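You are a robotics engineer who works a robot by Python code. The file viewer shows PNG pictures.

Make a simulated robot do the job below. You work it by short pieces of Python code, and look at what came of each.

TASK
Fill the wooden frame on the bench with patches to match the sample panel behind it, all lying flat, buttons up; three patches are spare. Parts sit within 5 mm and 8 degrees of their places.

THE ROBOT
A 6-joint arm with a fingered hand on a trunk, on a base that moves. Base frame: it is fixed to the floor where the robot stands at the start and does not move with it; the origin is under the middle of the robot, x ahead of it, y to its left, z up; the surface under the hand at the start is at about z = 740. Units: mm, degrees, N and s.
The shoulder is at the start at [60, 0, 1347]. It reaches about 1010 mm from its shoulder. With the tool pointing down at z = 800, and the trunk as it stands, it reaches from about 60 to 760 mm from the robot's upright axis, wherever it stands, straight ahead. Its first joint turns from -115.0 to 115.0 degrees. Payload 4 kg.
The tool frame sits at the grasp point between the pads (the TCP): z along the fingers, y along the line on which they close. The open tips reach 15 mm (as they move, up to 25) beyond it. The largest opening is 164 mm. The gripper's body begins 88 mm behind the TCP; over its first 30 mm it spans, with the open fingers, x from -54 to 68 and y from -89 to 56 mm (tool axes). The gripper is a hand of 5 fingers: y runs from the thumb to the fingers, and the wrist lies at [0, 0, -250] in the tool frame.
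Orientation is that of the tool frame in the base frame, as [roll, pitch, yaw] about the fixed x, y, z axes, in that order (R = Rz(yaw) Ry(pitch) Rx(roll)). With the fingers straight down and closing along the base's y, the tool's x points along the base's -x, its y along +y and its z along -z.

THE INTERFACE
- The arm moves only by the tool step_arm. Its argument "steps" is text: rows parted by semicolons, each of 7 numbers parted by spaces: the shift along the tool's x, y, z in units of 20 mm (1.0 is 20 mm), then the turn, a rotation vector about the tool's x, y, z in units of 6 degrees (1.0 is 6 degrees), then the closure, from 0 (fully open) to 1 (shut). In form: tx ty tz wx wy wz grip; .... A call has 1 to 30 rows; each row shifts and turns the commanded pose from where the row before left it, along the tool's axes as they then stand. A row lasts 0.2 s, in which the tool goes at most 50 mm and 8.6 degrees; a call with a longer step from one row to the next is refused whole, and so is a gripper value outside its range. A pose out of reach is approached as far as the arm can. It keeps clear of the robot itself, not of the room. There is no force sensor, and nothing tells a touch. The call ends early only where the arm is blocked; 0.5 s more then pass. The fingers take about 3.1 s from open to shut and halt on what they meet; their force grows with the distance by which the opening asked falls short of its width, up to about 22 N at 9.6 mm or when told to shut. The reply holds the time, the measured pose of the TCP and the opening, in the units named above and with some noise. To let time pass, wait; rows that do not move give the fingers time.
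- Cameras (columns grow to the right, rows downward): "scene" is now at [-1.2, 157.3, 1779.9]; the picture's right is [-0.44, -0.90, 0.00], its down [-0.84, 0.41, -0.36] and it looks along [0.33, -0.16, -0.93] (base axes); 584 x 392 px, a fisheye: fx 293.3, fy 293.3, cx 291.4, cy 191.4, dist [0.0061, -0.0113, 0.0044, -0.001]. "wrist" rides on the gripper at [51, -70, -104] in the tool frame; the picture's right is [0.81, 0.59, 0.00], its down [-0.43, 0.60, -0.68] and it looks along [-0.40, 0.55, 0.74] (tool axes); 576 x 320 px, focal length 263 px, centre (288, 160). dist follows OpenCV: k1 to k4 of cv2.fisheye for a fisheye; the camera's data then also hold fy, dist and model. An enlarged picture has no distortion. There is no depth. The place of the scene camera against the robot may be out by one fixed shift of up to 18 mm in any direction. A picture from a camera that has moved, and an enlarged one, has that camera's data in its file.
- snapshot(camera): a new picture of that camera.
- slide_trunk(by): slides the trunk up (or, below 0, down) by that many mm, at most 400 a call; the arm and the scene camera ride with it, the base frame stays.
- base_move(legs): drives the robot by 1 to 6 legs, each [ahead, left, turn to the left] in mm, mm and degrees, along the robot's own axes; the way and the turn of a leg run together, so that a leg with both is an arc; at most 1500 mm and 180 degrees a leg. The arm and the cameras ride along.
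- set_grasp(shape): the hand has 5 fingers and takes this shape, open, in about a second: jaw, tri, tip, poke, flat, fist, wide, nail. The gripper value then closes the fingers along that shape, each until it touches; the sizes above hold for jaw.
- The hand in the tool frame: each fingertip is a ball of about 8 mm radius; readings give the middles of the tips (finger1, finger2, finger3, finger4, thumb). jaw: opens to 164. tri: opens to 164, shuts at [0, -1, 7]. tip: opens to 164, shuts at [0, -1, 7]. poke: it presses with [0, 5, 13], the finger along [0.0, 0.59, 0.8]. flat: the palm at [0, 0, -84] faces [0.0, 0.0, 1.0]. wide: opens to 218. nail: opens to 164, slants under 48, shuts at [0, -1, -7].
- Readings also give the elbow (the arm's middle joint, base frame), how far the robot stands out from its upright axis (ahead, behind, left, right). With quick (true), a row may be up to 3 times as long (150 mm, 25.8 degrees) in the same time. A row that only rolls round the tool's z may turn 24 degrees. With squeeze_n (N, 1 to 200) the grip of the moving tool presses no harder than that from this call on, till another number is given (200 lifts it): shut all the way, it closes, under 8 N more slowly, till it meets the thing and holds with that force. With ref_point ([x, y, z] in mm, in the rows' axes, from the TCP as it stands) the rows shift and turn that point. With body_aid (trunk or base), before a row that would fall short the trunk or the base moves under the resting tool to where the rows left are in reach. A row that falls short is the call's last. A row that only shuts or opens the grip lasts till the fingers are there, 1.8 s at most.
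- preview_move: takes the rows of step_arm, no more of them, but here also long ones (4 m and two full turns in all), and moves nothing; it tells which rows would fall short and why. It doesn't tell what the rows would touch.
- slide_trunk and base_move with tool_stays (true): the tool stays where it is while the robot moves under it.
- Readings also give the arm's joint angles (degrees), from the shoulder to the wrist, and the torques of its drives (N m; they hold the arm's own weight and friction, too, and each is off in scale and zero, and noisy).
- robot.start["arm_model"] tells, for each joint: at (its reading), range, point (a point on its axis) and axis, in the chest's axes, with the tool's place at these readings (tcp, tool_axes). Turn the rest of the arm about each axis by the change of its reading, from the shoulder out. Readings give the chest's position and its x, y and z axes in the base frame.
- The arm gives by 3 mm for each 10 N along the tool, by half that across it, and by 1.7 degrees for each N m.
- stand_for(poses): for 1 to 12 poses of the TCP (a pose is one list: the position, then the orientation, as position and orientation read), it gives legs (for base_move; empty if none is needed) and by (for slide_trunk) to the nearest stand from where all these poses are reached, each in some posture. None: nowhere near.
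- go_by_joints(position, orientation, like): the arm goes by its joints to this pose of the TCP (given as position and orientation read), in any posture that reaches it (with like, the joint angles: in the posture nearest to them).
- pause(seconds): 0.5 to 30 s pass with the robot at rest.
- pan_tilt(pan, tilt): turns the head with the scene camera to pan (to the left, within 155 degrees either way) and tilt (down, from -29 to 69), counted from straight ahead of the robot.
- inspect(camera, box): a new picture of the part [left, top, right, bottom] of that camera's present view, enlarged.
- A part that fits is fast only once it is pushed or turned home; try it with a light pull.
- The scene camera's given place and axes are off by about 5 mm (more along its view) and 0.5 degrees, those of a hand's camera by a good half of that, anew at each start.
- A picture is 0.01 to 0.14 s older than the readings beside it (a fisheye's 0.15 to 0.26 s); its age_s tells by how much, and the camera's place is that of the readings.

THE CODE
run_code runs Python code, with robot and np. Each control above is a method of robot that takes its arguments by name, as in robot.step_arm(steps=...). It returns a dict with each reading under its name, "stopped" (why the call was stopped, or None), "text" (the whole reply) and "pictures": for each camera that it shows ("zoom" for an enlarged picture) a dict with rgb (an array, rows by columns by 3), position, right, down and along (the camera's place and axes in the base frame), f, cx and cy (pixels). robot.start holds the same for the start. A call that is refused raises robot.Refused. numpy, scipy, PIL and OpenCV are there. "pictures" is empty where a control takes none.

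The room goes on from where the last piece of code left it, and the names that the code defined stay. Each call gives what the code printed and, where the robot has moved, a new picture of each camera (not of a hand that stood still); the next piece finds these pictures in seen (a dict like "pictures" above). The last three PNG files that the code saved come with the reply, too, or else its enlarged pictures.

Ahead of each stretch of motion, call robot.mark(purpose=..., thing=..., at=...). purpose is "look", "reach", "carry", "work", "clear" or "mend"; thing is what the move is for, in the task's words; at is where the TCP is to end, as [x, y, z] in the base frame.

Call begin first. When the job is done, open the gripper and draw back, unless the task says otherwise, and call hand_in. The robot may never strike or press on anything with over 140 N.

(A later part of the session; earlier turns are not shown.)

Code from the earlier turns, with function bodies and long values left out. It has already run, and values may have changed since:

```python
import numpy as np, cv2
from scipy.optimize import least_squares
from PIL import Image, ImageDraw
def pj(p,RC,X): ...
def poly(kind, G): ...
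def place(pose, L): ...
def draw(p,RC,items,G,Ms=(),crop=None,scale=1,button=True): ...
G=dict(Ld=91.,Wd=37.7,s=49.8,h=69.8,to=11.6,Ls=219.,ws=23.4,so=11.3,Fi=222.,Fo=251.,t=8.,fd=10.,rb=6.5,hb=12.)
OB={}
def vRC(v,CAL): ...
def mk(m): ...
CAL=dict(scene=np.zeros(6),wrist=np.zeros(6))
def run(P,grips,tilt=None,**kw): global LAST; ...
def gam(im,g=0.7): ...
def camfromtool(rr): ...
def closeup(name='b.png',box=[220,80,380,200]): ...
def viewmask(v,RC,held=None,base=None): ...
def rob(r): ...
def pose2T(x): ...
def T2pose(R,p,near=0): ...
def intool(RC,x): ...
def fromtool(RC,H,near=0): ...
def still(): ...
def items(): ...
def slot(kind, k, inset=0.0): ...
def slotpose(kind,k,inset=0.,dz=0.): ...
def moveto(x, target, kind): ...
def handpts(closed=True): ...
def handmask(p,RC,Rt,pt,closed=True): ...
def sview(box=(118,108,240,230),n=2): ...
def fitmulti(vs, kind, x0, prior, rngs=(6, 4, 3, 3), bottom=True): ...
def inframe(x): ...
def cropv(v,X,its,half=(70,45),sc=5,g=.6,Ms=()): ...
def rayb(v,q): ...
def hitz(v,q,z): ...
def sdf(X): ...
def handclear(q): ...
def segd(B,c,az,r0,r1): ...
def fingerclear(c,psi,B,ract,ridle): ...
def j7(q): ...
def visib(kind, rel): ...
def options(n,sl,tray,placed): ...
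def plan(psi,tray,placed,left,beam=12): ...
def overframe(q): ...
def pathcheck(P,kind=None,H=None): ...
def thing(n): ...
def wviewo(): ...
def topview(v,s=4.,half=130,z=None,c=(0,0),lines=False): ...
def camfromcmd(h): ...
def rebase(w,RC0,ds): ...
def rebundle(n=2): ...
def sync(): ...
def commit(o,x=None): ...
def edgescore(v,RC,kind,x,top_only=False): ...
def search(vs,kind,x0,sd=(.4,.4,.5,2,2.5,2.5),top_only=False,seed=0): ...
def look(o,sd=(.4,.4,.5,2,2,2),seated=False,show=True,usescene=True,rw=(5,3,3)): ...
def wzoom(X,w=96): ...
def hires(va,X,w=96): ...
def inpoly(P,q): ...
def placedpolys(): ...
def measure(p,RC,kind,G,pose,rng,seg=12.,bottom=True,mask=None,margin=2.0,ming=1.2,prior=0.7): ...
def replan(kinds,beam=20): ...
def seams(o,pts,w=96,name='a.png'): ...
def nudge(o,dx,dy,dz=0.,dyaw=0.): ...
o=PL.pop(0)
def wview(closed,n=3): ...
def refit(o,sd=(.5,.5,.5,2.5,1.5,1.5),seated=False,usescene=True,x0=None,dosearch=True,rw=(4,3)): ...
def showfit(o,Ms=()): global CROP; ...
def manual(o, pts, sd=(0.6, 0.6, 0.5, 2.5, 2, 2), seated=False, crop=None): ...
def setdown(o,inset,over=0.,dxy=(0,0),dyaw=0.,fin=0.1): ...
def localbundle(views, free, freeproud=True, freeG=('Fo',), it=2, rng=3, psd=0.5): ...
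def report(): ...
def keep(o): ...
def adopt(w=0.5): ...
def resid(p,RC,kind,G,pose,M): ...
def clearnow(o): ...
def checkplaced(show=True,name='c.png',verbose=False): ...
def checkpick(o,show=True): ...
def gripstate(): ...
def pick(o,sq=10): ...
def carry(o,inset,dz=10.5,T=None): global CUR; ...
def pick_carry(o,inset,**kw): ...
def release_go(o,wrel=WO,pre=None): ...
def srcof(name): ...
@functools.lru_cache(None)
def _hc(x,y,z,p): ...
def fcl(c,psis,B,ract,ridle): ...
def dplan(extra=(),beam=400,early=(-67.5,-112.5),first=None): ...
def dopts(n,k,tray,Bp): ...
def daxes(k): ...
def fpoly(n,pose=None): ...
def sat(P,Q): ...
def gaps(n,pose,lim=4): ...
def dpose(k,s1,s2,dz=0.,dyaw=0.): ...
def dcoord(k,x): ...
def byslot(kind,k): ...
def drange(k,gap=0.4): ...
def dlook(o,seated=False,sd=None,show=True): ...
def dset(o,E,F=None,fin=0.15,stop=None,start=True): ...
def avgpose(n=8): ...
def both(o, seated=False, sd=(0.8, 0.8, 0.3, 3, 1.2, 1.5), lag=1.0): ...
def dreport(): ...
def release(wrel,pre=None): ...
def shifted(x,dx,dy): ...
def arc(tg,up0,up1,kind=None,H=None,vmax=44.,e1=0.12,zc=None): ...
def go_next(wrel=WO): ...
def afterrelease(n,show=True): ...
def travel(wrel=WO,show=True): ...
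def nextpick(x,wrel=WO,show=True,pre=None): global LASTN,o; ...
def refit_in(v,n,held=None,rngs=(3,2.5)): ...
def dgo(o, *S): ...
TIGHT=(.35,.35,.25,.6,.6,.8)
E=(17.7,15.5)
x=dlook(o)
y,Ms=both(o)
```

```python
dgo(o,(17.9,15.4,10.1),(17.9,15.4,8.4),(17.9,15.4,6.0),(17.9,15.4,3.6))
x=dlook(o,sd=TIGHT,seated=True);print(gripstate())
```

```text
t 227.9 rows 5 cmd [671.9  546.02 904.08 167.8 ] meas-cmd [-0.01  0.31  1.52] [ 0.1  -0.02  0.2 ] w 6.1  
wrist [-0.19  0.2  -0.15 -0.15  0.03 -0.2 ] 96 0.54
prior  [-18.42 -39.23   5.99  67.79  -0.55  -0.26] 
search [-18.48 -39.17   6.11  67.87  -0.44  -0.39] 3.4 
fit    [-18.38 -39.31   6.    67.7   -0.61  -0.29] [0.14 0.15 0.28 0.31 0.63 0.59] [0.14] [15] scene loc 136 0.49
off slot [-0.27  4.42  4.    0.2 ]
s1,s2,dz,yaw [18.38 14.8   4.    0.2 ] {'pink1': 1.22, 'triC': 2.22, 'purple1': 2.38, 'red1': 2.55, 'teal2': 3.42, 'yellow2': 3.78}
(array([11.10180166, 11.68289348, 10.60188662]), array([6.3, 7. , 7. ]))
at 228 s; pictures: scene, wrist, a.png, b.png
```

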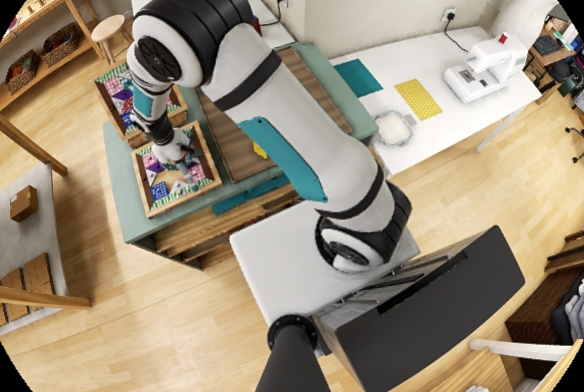

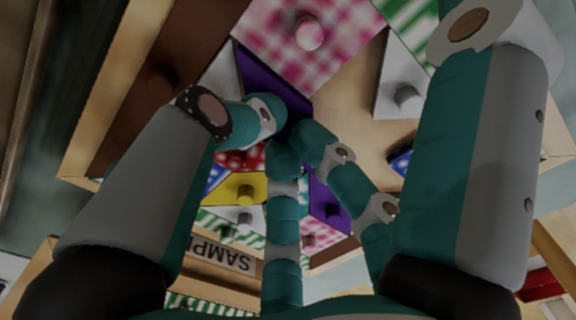

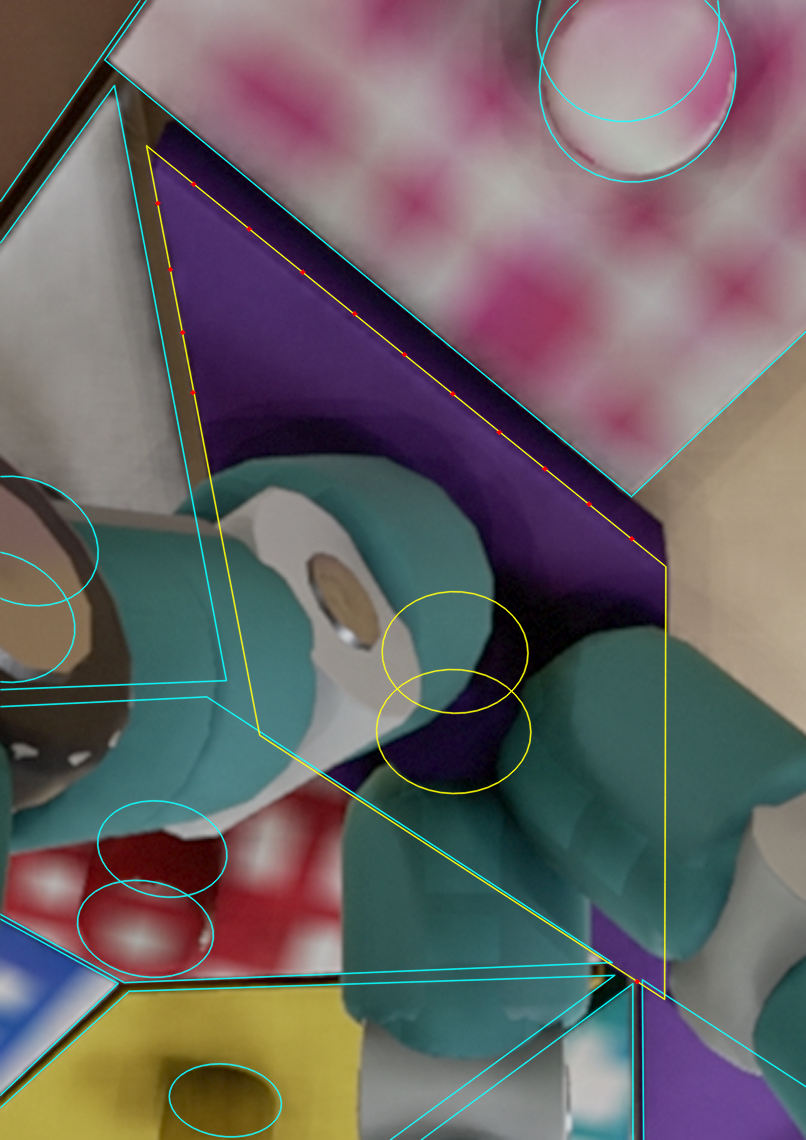

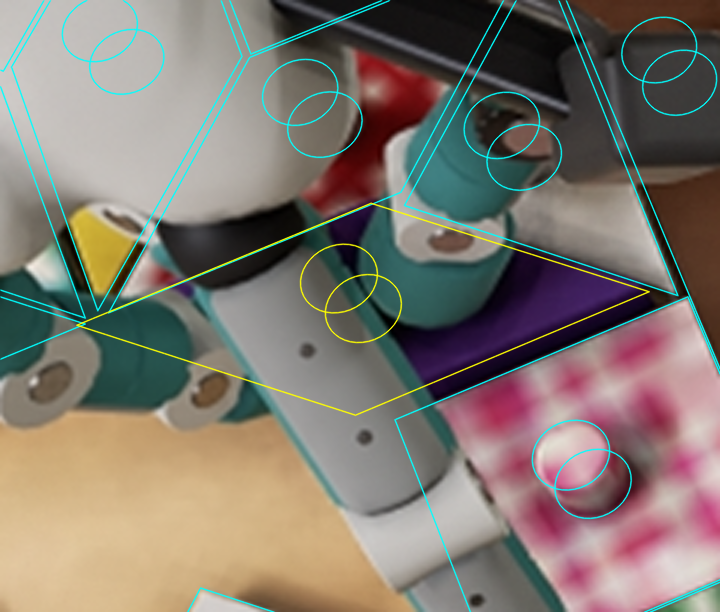

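```python
dgo(o,(18.2,16.6,2.7),(17.5,18.0,1.7),(17.15,18.85,1.2),(17.15,18.85,0.2))
x=dlook(o,seated=True);print(gripstate())
```

```text
t 229.4 rows 5 cmd [673.16 541.53 900.28 167.6 ] meas-cmd [-0.24  1.46  0.92] [-0.   0.  -0.1] w 6.4  
wrist [ 0.07 -0.08  0.09 -0.09 -0.24  0.  ] 97 0.52
prior  [-17.07 -44.2    1.74  67.17  -0.64  -0.21] 
search [-16.86 -44.54   1.8   67.46  -1.21  -2.04] 4.1 
fit    [-17.07 -44.8    1.7   67.09  -0.29  -0.31] [0.13 0.23 0.23 0.43 0.86 0.83] [0.17] [12] scene loc 142 0.5
off slot [ 1.05 -1.07 -0.3  -0.41]
s1,s2,dz,yaw [17.07 19.61 -0.3  -0.41] {'triC': -2.17, 'brown2': -0.14, 'red1': 0.89, 'pink1': 2.19, 'purple1': 3.36, 'yellow2': 3.42}
(array([11.10180166, 11.68289348, 10.60188662]), array([6.3, 7. , 7. ]))
at 229 s; pictures: scene, wrist, a.png, b.png
```

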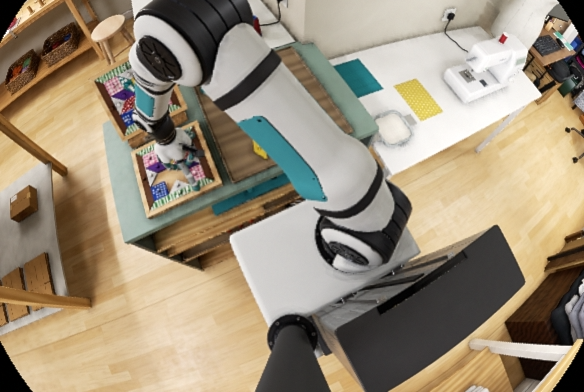

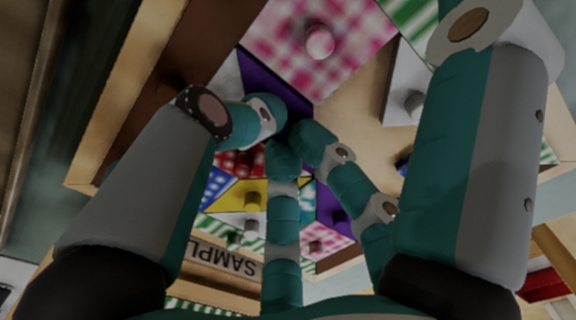

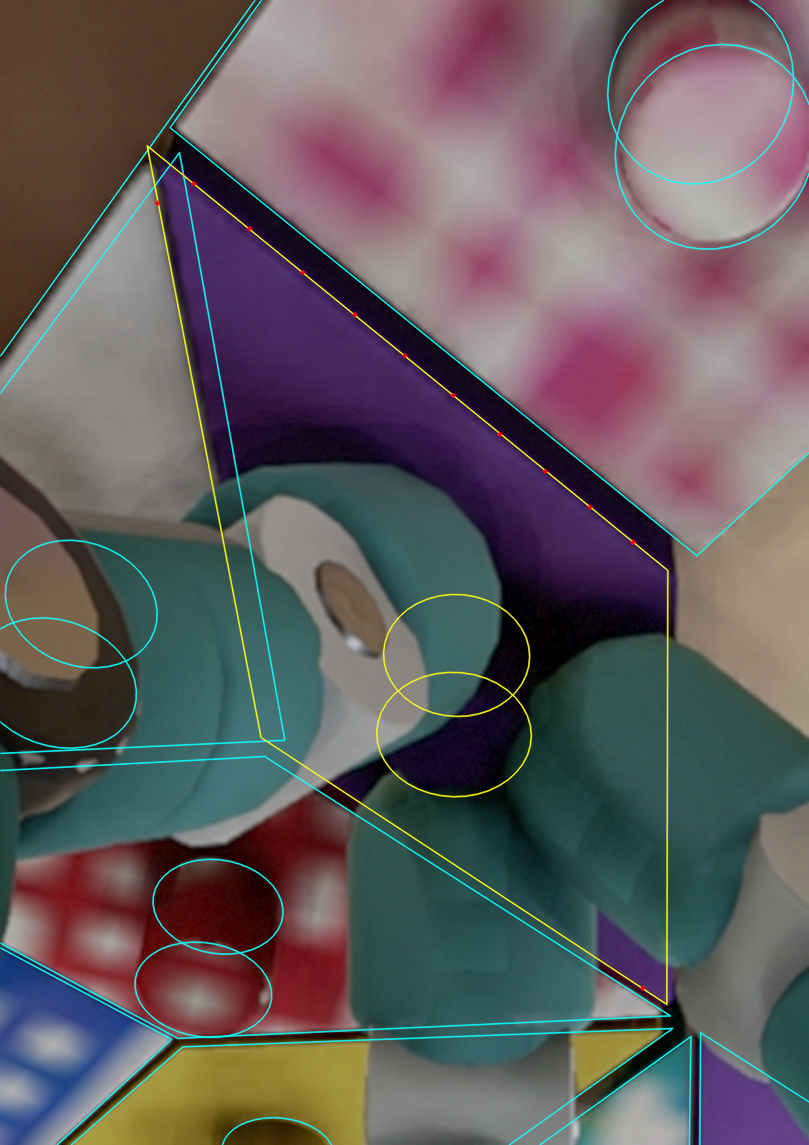

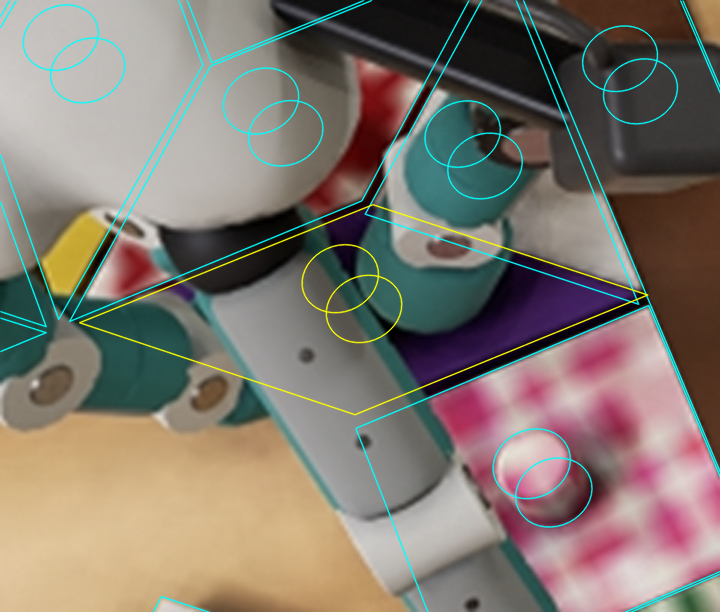

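```python
x2=np.r_[dpose(-112.5,17.1,18.6,0,-0.2),0,0];x2[3]=x[3]+0.2
OB['triC']['pose']=shifted(OB['triC']['pose'],1.2,-0.8);OB['triC']['pose'][3]+=0.4
nextpick(x2,wrel=22);print(inframe(OB['triC']['xs']).round(2),inframe(OB['triC']['pose']).round(2))
```

```text
t 231.1 rows 2 cmd [673.16 541.53 900.73 167.6 ] meas-cmd [-0.24  1.46  0.57] [-0.   0.  -0.1] w 22.5  
released [18.5 18.4 19.1] [6.1 7.3 5.6]
released purple2 [17.66 18.57 -0.   -0.66] kept [17.1  18.6  -0.   -0.21] 16 0.56 [0.06 0.15 0.14] loc 117 0.56
NEXT teal1 ('d', -157.5, 'teal')
path ok (20.7, 99.0, 45) bow 50
t 233.9 rows 12 cmd [946.26 394.78 889.52 135.32] meas-cmd [0.15 0.3  0.38] [-0.28  0.14 -0.02] w 23.2  
located [-0.4   0.54 -0.45 -0.   -0.03 -0.03] 12 0.55 true-cmd [ 0.17 -0.46  0.7 ] | patch moved [ 0.51  0.04  0.01 -0.12] 25 | in tool [ 0.12  0.7  16.74]
grasp offset [0.12 0.6  0.44]
   purple2 -112.5 off slot [ 0.43 -0.04 -0.68] vs kept [-0.03  0.14 -0.03] 32 0.54
   brown1 90 off slot [-0.2   0.71  0.25] vs kept [0.25 0.66 0.25] 38 0.47
   green2 0 off slot [ 0.84  0.47 -0.27] vs kept [ 0.94  0.13 -0.27] 38 0.83
   brown2 -90 off slot [ 0.54 -0.6   0.41] vs kept [-0.05 -0.65  0.41] 38 0.79
purple1 67.5 [18.39 18.21 -0.    0.17] scene [18.26 18.15 -0.   -0.03] {'brown1': 0.44, 'triA': 0.51, 'teal2': 0.97, 'pink2': 1.0}
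red1 -67.5 [18.79 17.51 -0.    0.01] scene [18.9  17.51 -0.    0.07] {'blue2': 0.53, 'brown2': 0.98, 'yellow2': 1.26, 'purple2': 1.3, 'triC': 1.43}
purple2 -112.5 [17.66 18.57 -0.   -0.66] scene [17.68 18.45 -0.   -0.68] {'triC': 0.3, 'brown2': 0.81, 'red1': 1.3, 'pink1': 1.41}
teal2 22.5 [19.09 17.71 -0.   -0.24] scene [19.11 17.5  -0.   -0.08] {'green2': 0.27, 'pink2': 0.48, 'triB': 0.95, 'purple1': 0.97, 'yellow2': 2.2}
yellow2 -22.5 [18.12 18.44 -0.   -0.72] scene [18.28 18.37 -0.   -0.8 ] {'green2': 0.5, 'blue2': 0.68, 'triB': 0.89, 'red1': 1.26, 'teal2': 2.2}
[  0.07 -71.72   2.    90.09] [ -0.04 -71.51   2.    89.85]
at 234 s; pictures: scene, wrist, b.png, a.png, c.png
```

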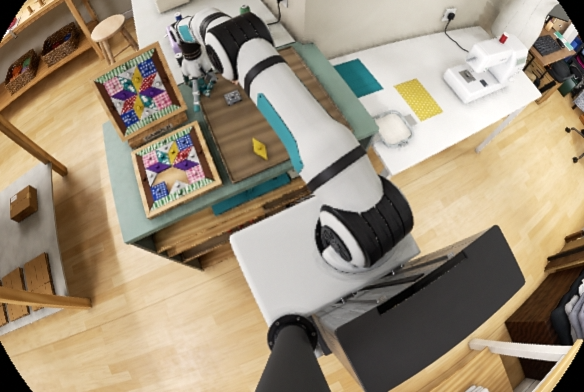

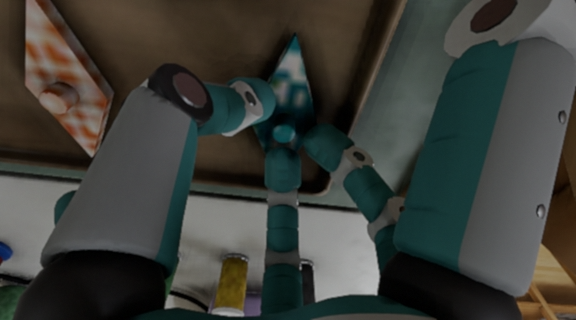

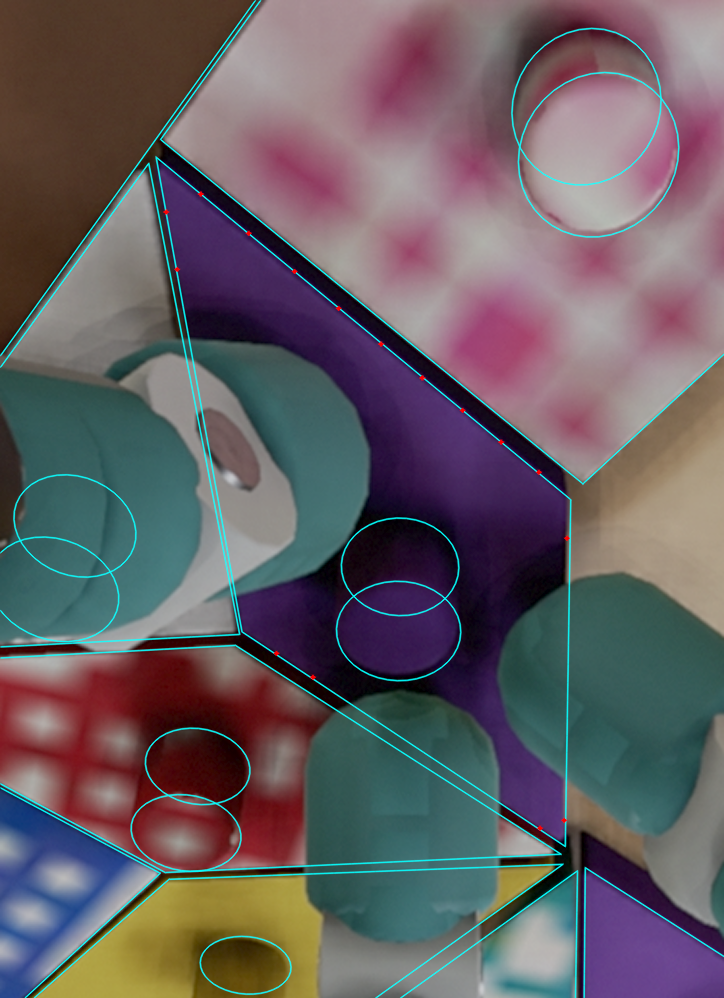

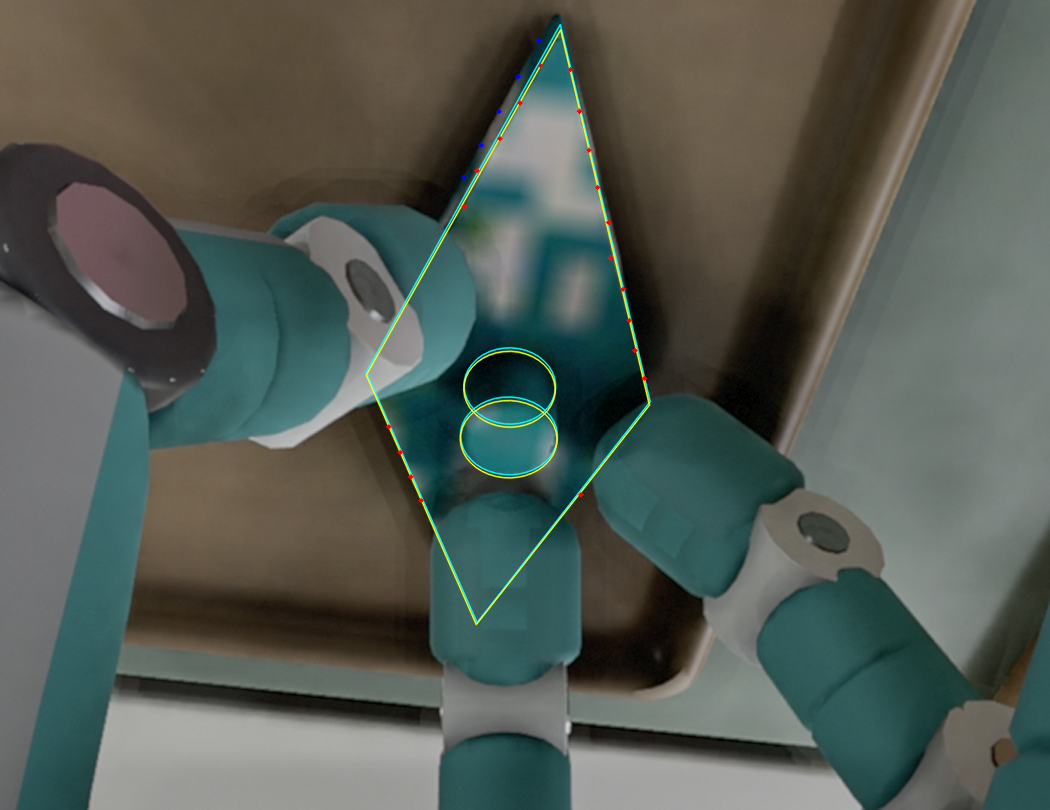

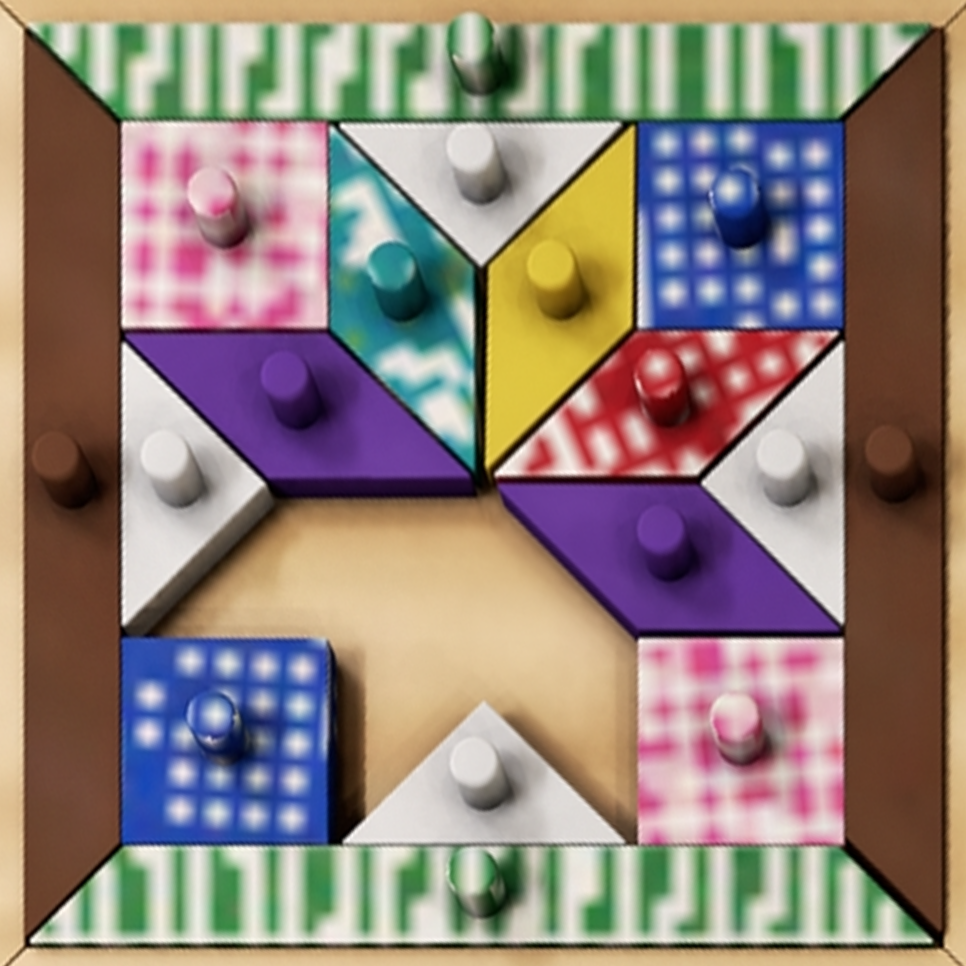

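```python
OB['triC']['pose']=(OB['triC']['pose']+OB['triC']['xs'])/2;OB['purple2']['pose']=(OB['purple2']['pose']+OB['purple2']['xs'])/2
R_=drange(-157.5);E=(17.5,R_[1].mean());print(gaps('teal1',dpose(-157.5,*E)))
pick_carry(o,0,T=dpose(-157.5,*E),dz=10.8);x=dlook(o);clearnow(o);y,Ms=both(o)
```

```text
range s1 [  nan 19.23] s2 [16.57 18.37]
{'triD': 1.27, 'purple2': 1.32, 'teal2': 2.11, 'pink1': 2.13, 'yellow2': 2.16, 'green1': 2.37, 'red1': 2.39, 'purple1': 2.42}
t 234.8 rows 1 cmd [946.26 394.78 889.52 135.32] meas-cmd [0.17 0.84 0.68] [-0.28  0.14  0.18] w 14.1  
waiting for the tips [13.4 12.7 16.9] [6.4 6.8 5.7]
t 235.7 rows 2 cmd [946.26 394.78 889.52 135.32] meas-cmd [0.14 0.62 0.28] [-0.21  0.21  0.08] w 13.2  
tips r [11.1 11.5 12. ] z [5.  4.8 4.2]
path ok (23.7, 52.4, 38) bow 75
t 238.7 rows 14 cmd [649.34 567.69 911.61 156.12] meas-cmd [-0.47  1.37 -0.71] [ 0.01 -0.22  0.08] w 13.2  
tips r [10.5 11.5 12. ] z [4.2 4.8 4.2]
wrist [-0.08 -0.72  0.43 -0.16 -0.05 -0.07] 121 0.53
prior  [-42.01 -17.65  12.23  22.52  -0.03  -0.16] 
search [-42.39 -17.35  12.27  20.54  -1.23  -0.65] 4.7 
fit    [-42.34 -17.26  12.23  20.74  -1.58  -0.45] [0.16 0.13 0.3  0.22 0.82 1.12] [0.4] [22] scene loc 137 0.48
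off slot [ 1.39  0.86 10.23 -1.76]
s1,s2,dz,yaw [17.26 17.74 10.23 -1.76] {'triD': -0.27, 'purple2': 0.82, 'red1': 1.45, 'green1': 1.72, 'pink1': 2.2, 'yellow2': 2.52, 'teal2': 3.22, 'purple1': 3.51}
clear: active 22.9 idle 25.4 panel 97.6 psi 157.9
both [17.25 17.73 10.18 -1.89] [-1.3  -1.06 -0.76] [0.17 0.16 0.29 0.23 0.86 1.01 0.68] 19 6 {'triD': -0.36, 'purple2': 0.72, 'red1': 1.39, 'green1': 1.71, 'pink1': 2.19, 'yellow2': 2.54, 'teal2': 3.31, 'purple1': 3.6}
at 239 s; pictures: scene, wrist, a.png, b.png
```

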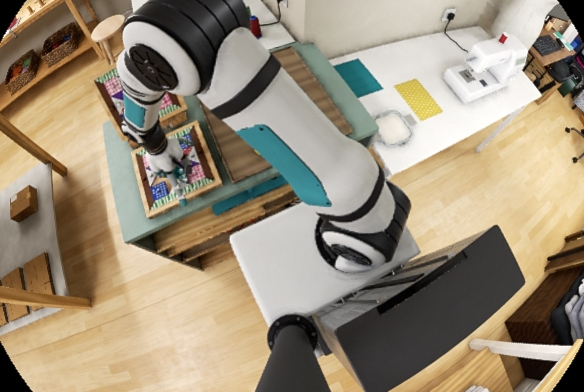

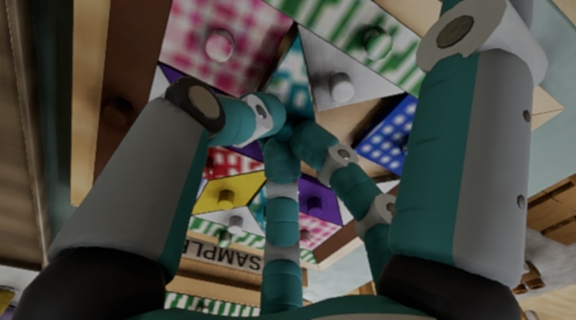

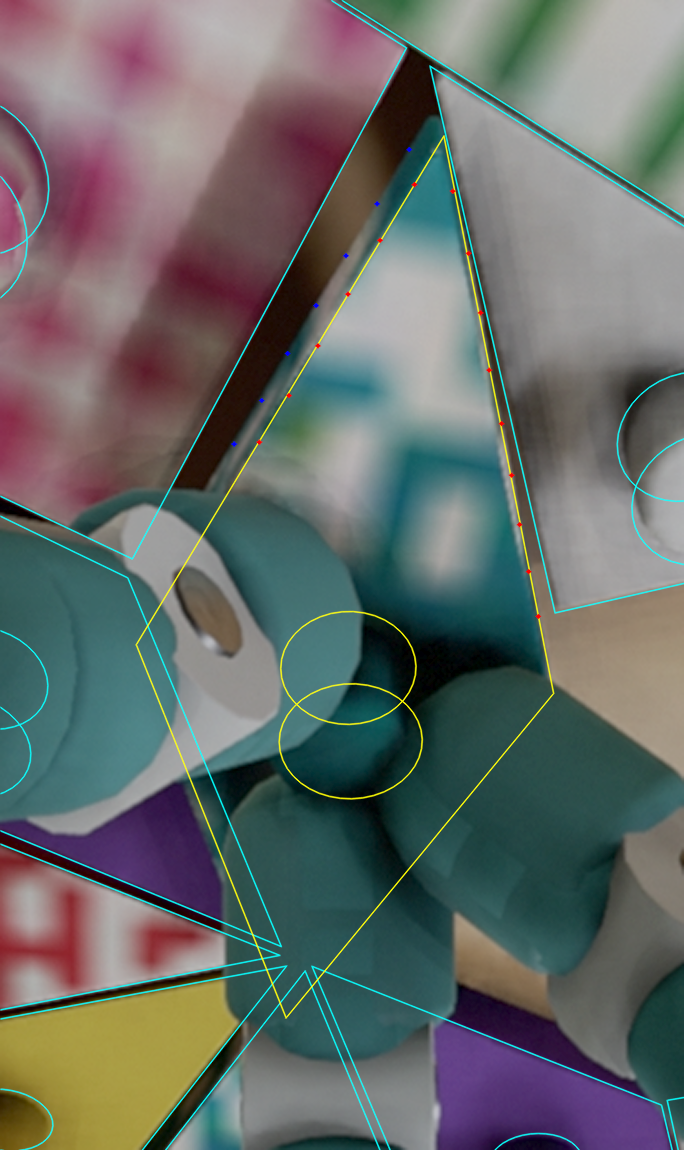

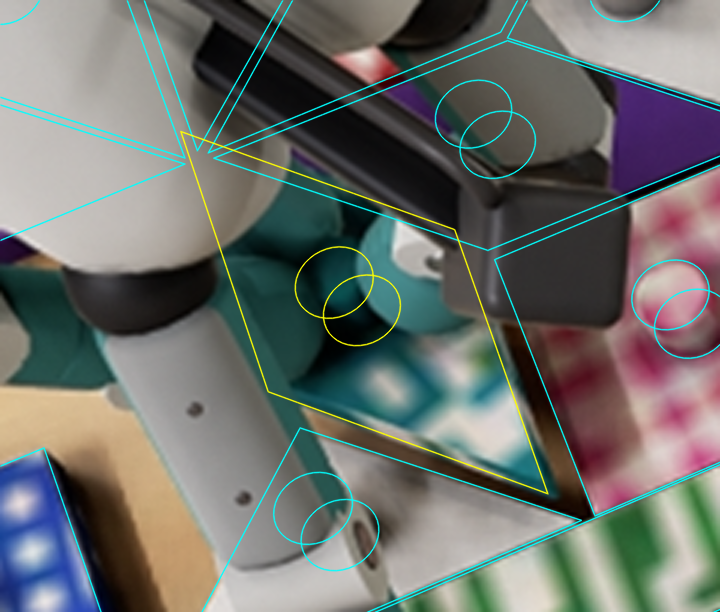

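```python
x0=x.copy();H0=o['H0'];o['H']=H0
x=dlook(o,sd=(1.2,1.2,2.0,3.5,2.5,2.5));y,Ms=both(o,sd=(1.2,1.2,2.0,3.5,2.5,2.5),lag=.3);print('in tool',o['H'][1].round(2),LAST['fingertips'],LAST['width'])
closeup('c.png')
```

```text
wrist [-0.08 -0.71  0.43 -0.16 -0.05 -0.07] 121 0.53
prior  [-42.01 -17.65  12.23  22.52  -0.03  -0.16] 
search [-42.45 -17.38  12.33  20.52  -1.77  -0.45] 4.7 
fit    [-42.33 -17.25  12.32  20.62  -2.3   -1.19] [0.54 0.42 2.13 0.23 0.96 1.37] [0.36] [22] scene loc 137 0.48
off slot [ 1.4   0.87 10.32 -1.88]
s1,s2,dz,yaw [17.25 17.74 10.32 -1.88] {'triD': -0.35, 'purple2': 0.73, 'red1': 1.4, 'green1': 1.71, 'pink1': 2.2, 'yellow2': 2.53, 'teal2': 3.3, 'purple1': 3.58}
both [17.07 17.72  9.64 -1.92] [-2.39 -1.72 -0.02] [0.23 0.2  1.03 0.24 1.05 1.39 0.3 ] 19 6 {'triD': -0.36, 'purple2': 0.69, 'red1': 1.22, 'green1': 1.9, 'yellow2': 2.28, 'pink1': 2.37, 'teal2': 3.15, 'purple1': 3.43}
in tool [ 0.46  0.34 17.15] [[99.8, -31.9, 0.0], [5.5, 8.9, 4.2], [-6.5, 9.5, 4.8], [-88.7, -28.5, 5.3], [-0.5, -12.0, 4.2]] 13.2
at 239 s; pictures: a.png, b.png, c.png
```

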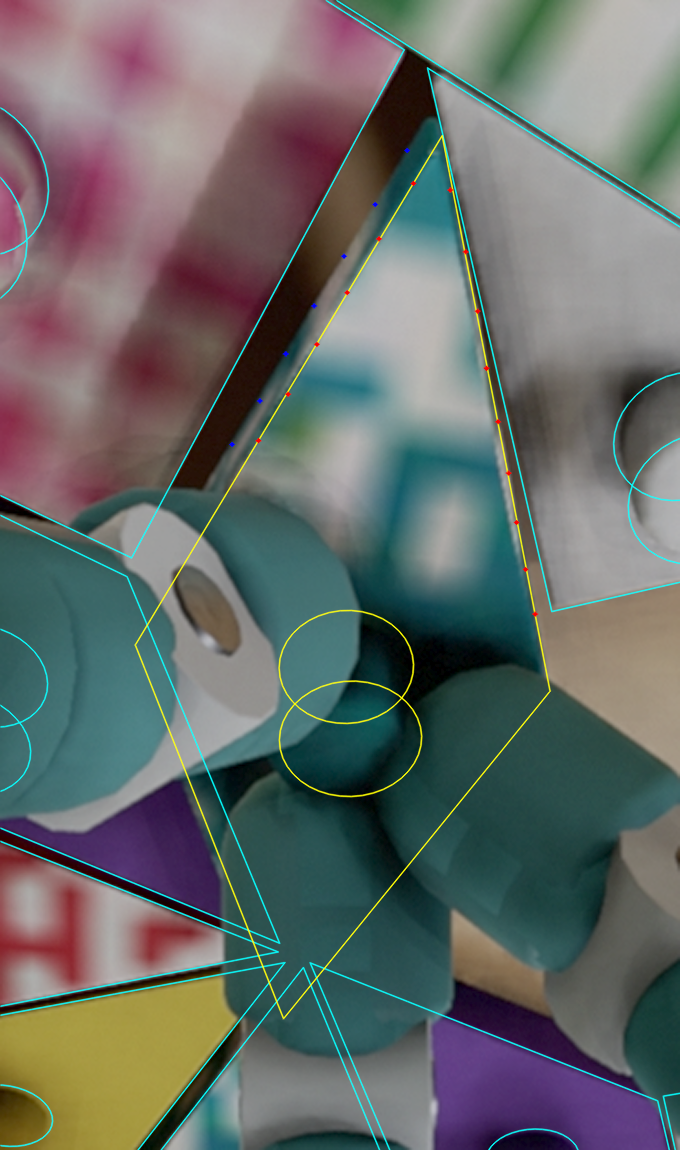

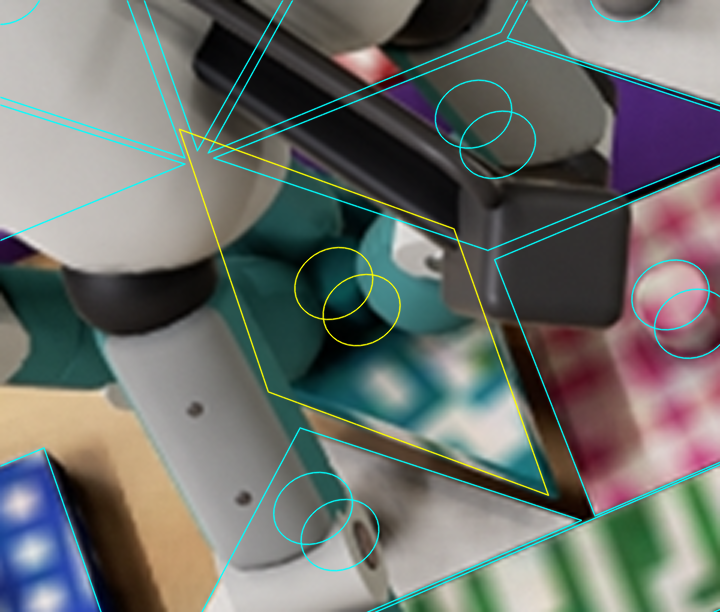

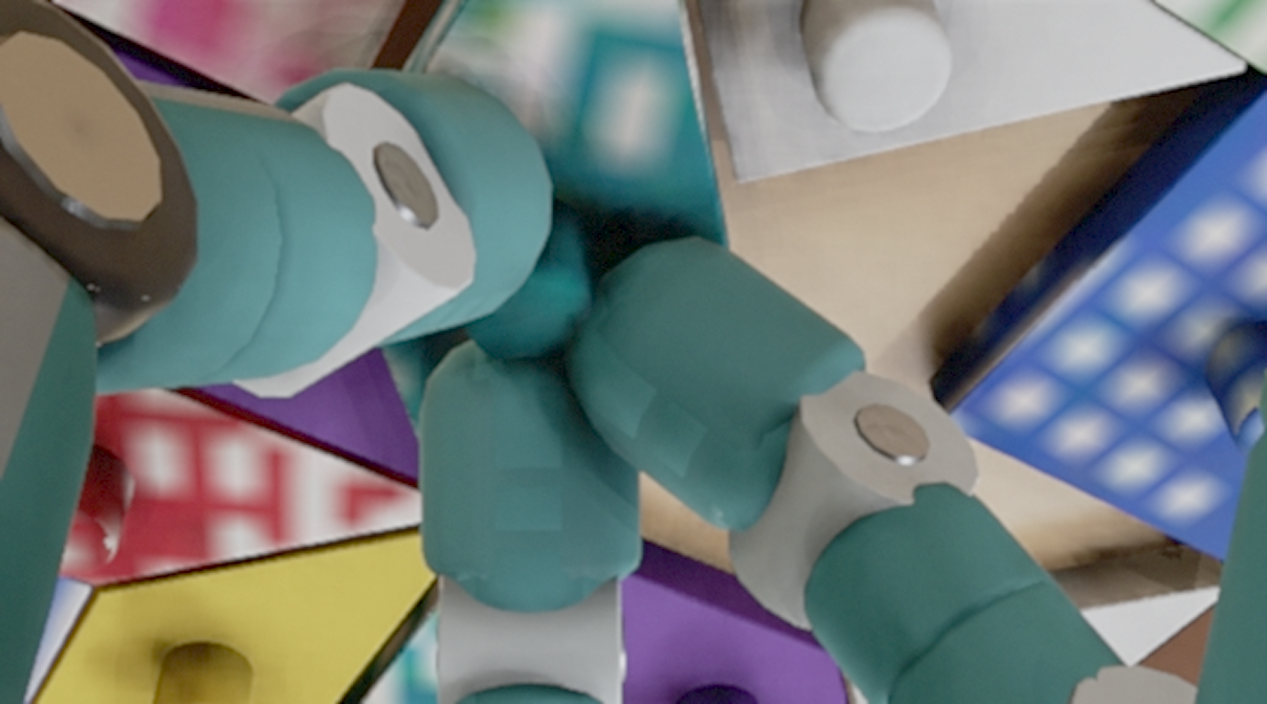

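```python
o['xh']=x.copy();o['xh'][2]-=0.2
dgo(o,(17.3,17.45,9.7,-.15),(17.3,17.45,9.0,-.15))
x=dlook(o,sd=(.4,.4,.6,.8,.8,1.));y,Ms=both(o,sd=(.5,.5,1.,.8,1,1),lag=.2);print(gripstate())
```

```text
t 239.6 rows 3 cmd [649.69 567.64 910.49 157.85] meas-cmd [ 0.81 -0.11  0.31] [-0.04 -0.09 -0.15] w 13.3  
wrist [-0.49 -0.07 -0.48 -0.13 -0.2   0.09] 125 0.53
prior  [-41.79 -18.04  12.26  22.13  -2.31  -1.16] 
search [-41.87 -18.11  12.22  22.1   -1.99  -0.78] 4.7 
fit    [-41.76 -18.05  12.28  22.08  -2.45  -1.54] [0.19 0.16 0.66 0.17 0.67 0.88] [0.3] [22] scene loc 132 0.46
off slot [ 1.97  0.06 10.28 -0.42]
s1,s2,dz,yaw [18.05 16.76 10.28 -0.42] {'purple2': 0.66, 'red1': 1.36, 'pink1': 1.54, 'triD': 1.68, 'yellow2': 2.24, 'green1': 2.7, 'teal2': 2.98, 'purple1': 3.29}
both [17.9  16.77  9.6  -0.46] [-2.54 -1.81 -0.04] [0.2  0.18 0.76 0.21 0.74 0.84 0.2 ] 19 6 {'purple2': 0.67, 'red1': 1.34, 'triD': 1.64, 'pink1': 1.69, 'yellow2': 2.05, 'green1': 2.83, 'teal2': 2.85, 'purple1': 3.17}
(array([10.46231332, 11.51086443, 12.01041215]), array([4.2, 4.8, 4.2]))
at 240 s; pictures: scene, wrist, a.png, b.png
```

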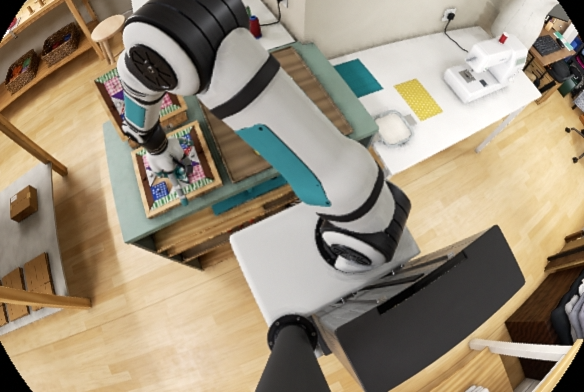

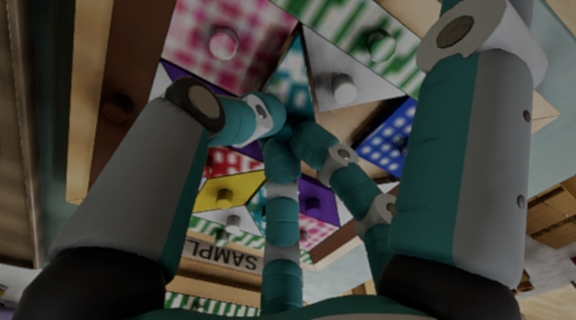

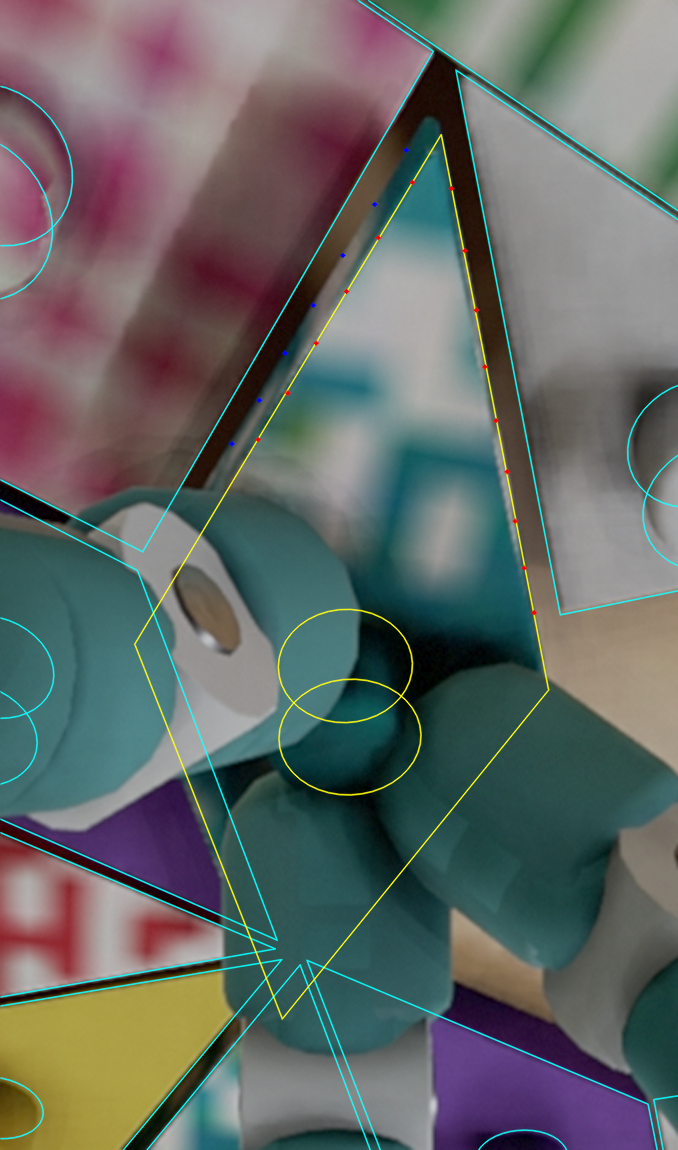

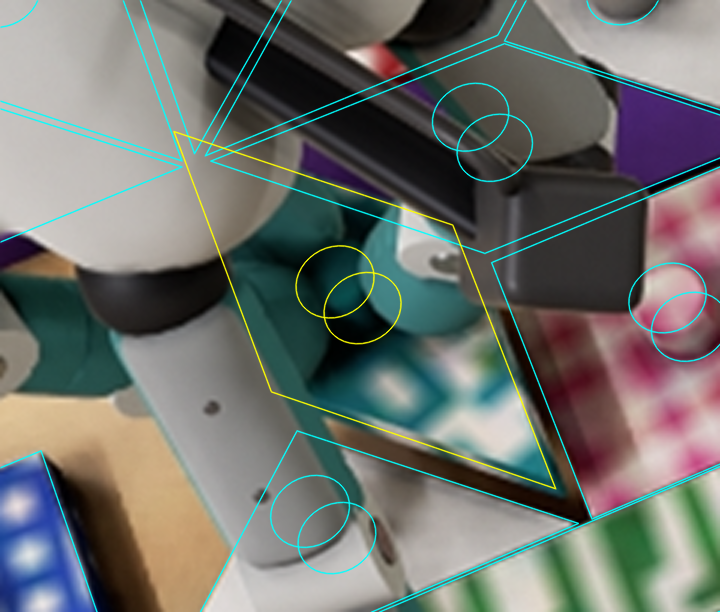

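```python
def zoomfit(o,x,box,name,sc=5,raw=True):
    va=o['va'];RC=vRC(va,CAL);lo,s=CROP;b=np.array(box,float).reshape(2,2)/s+lo;b=b.astype(int).ravel()
    A=gam(draw(va['p'],RC,items()+[('d',x,(255,255,0))],G,[],crop=tuple(b),scale=sc));B=gam(draw(va['p'],RC,[],G,[],crop=tuple(b),scale=sc))
    Image.fromarray(np.hstack([B,A]) if raw else A).save(name)
print(CROP)
zoomfit(o,x,(330,90,600,700),'a.png',sc=4.4);zoomfit(o,x,(130,720,330,980),'b.png',sc=6)
```

```text
(array([633,  34]), np.float64(2.2024919877017872))
at 240 s; pictures: a.png, b.png
```

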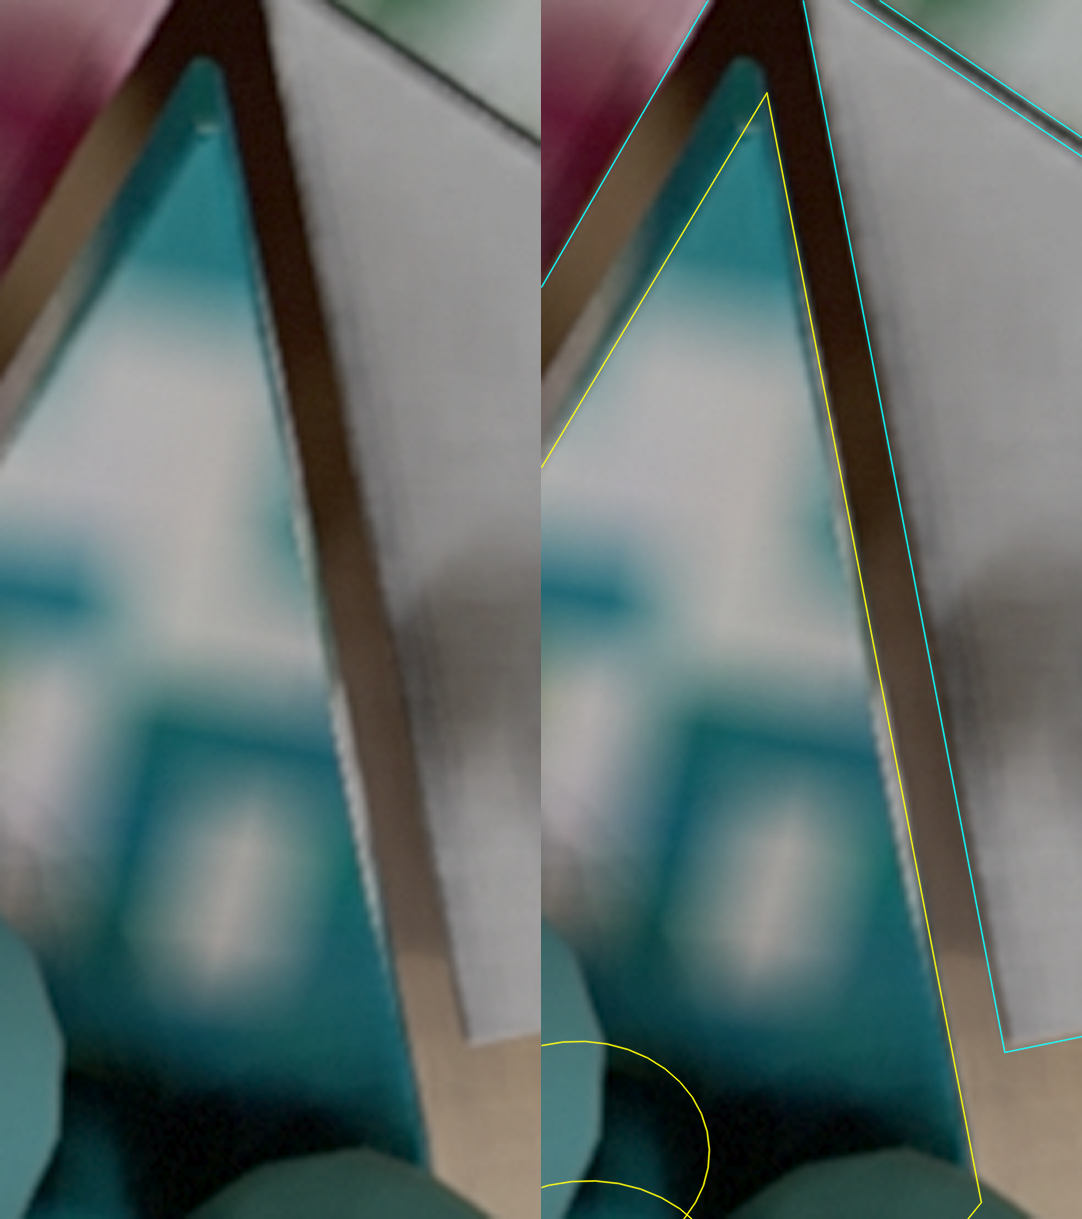

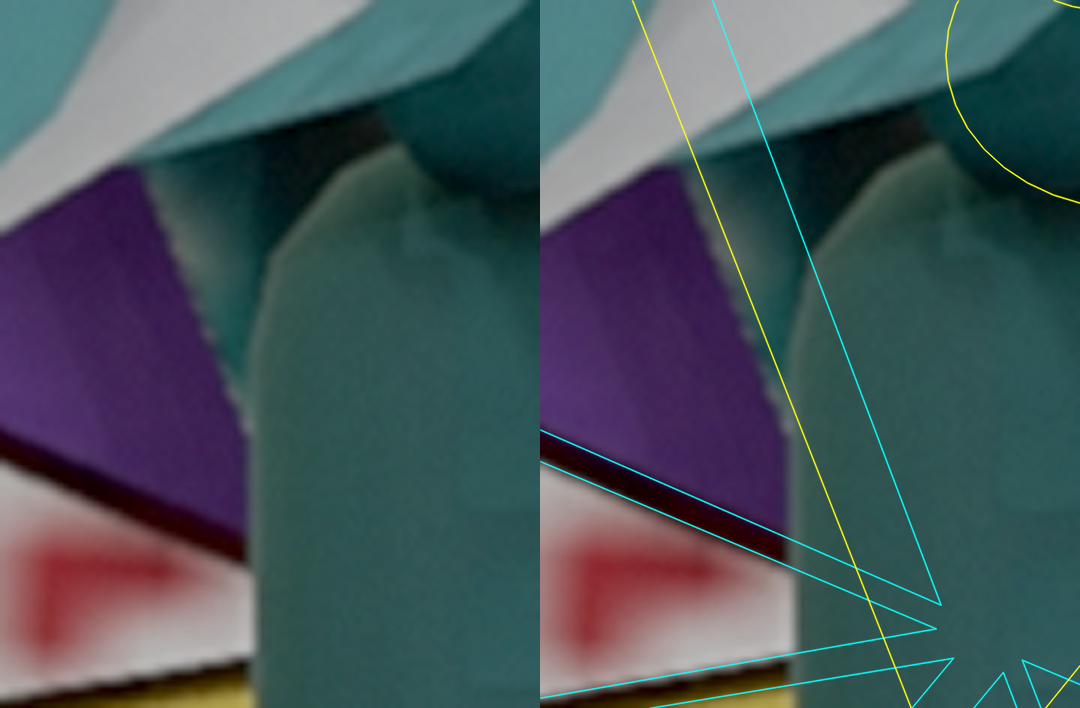

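```python
def handfit(o,pts,sd=(.8,.8,1.5,1,2,2),extra=None):
    va=o['va'];RC=vRC(va,CAL);x0=o['xh'].copy();P=poly('d',G);Mm=[]
    for m,lev in pts:
        q=pj(va['p'],RC,place(x0,np.column_stack([P,np.full(4,-G['t']*lev)])));best=None
        for e in range(4):
            a,b=q[e],q[(e+1)%4];t=np.clip((m-a)@(b-a)/((b-a)@(b-a)),0,1);d=np.linalg.norm(a+t*(b-a)-m)
            if best is None or d<best[0]: best=(d,e,t,np.array([(b-a)[1],-(b-a)[0]])/np.linalg.norm(b-a))
        Mm.append((best[1],best[2],lev,*m,*best[3],1.))
    Mm=np.array(Mm);s=least_squares(lambda y:np.r_[resid(va['p'],RC,'d',G,y,Mm)/.6,(y-x0)/np.array(sd),extra(y) if extra else []],x0)
    print(dcoord(o['sl'][1],s.x).round(2),s.x[4:].round(2),np.sqrt(np.diag(np.linalg.inv(s.jac.T@s.jac))).round(2),resid(va['p'],RC,'d',G,s.x,Mm).round(1),gaps(o['n'],s.x));return s.x
A=lambda px,py:np.array([782,74])+(np.array([px,py])+.5)/4.4-.5;B=lambda px,py:np.array([692,360])+(np.array([px,py])+.5)/6-.5
pts=[(A(262,340),0),(A(337,750),0),(A(363,880),0),(A(274,340),1),(A(352,750),1),(A(377,880),1),(A(419,1100),1),(A(236,150),1),(A(100,290),0),(A(160,190),0),(A(130,172),1),(A(170,105),1),(B(150,195),0),(B(200,315),0),(B(240,410),0)]
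va=o['va'];RC=vRC(va,CAL);Ma=measure(va['p'],RC,'d',G,x,3,seg=5,mask=mk(viewmask(va,RC)));e_left=np.bincount(Ma[Ma[:,2]==1,0].astype(int)).argmax();Ml=Ma[Ma[:,0]==e_left]
xm=handfit(o,pts,extra=lambda y:resid(va['p'],RC,'d',G,y,Ml)/.8)
zoomfit(o,xm,(330,90,600,700),'a.png',sc=4.4);zoomfit(o,xm,(130,720,330,980),'b.png',sc=6)
```

```text
[18.69 16.43 12.12 -0.36] [0.82 0.19] [0.17 0.15 0.45 0.14 0.43 0.75] [ 0.2 -1.1 -1.   0.8  0.3  0.3  0.1  0.6  0.6  0.9  0.3  0.4  0.4  0.1 -0.2] {'purple2': 0.31, 'pink1': 0.91, 'red1': 1.43, 'triD': 2.05, 'green1': 2.55, 'yellow2': 2.79, 'teal2': 3.57, 'purple1': 3.88}
at 240 s; pictures: a.png, b.png
```

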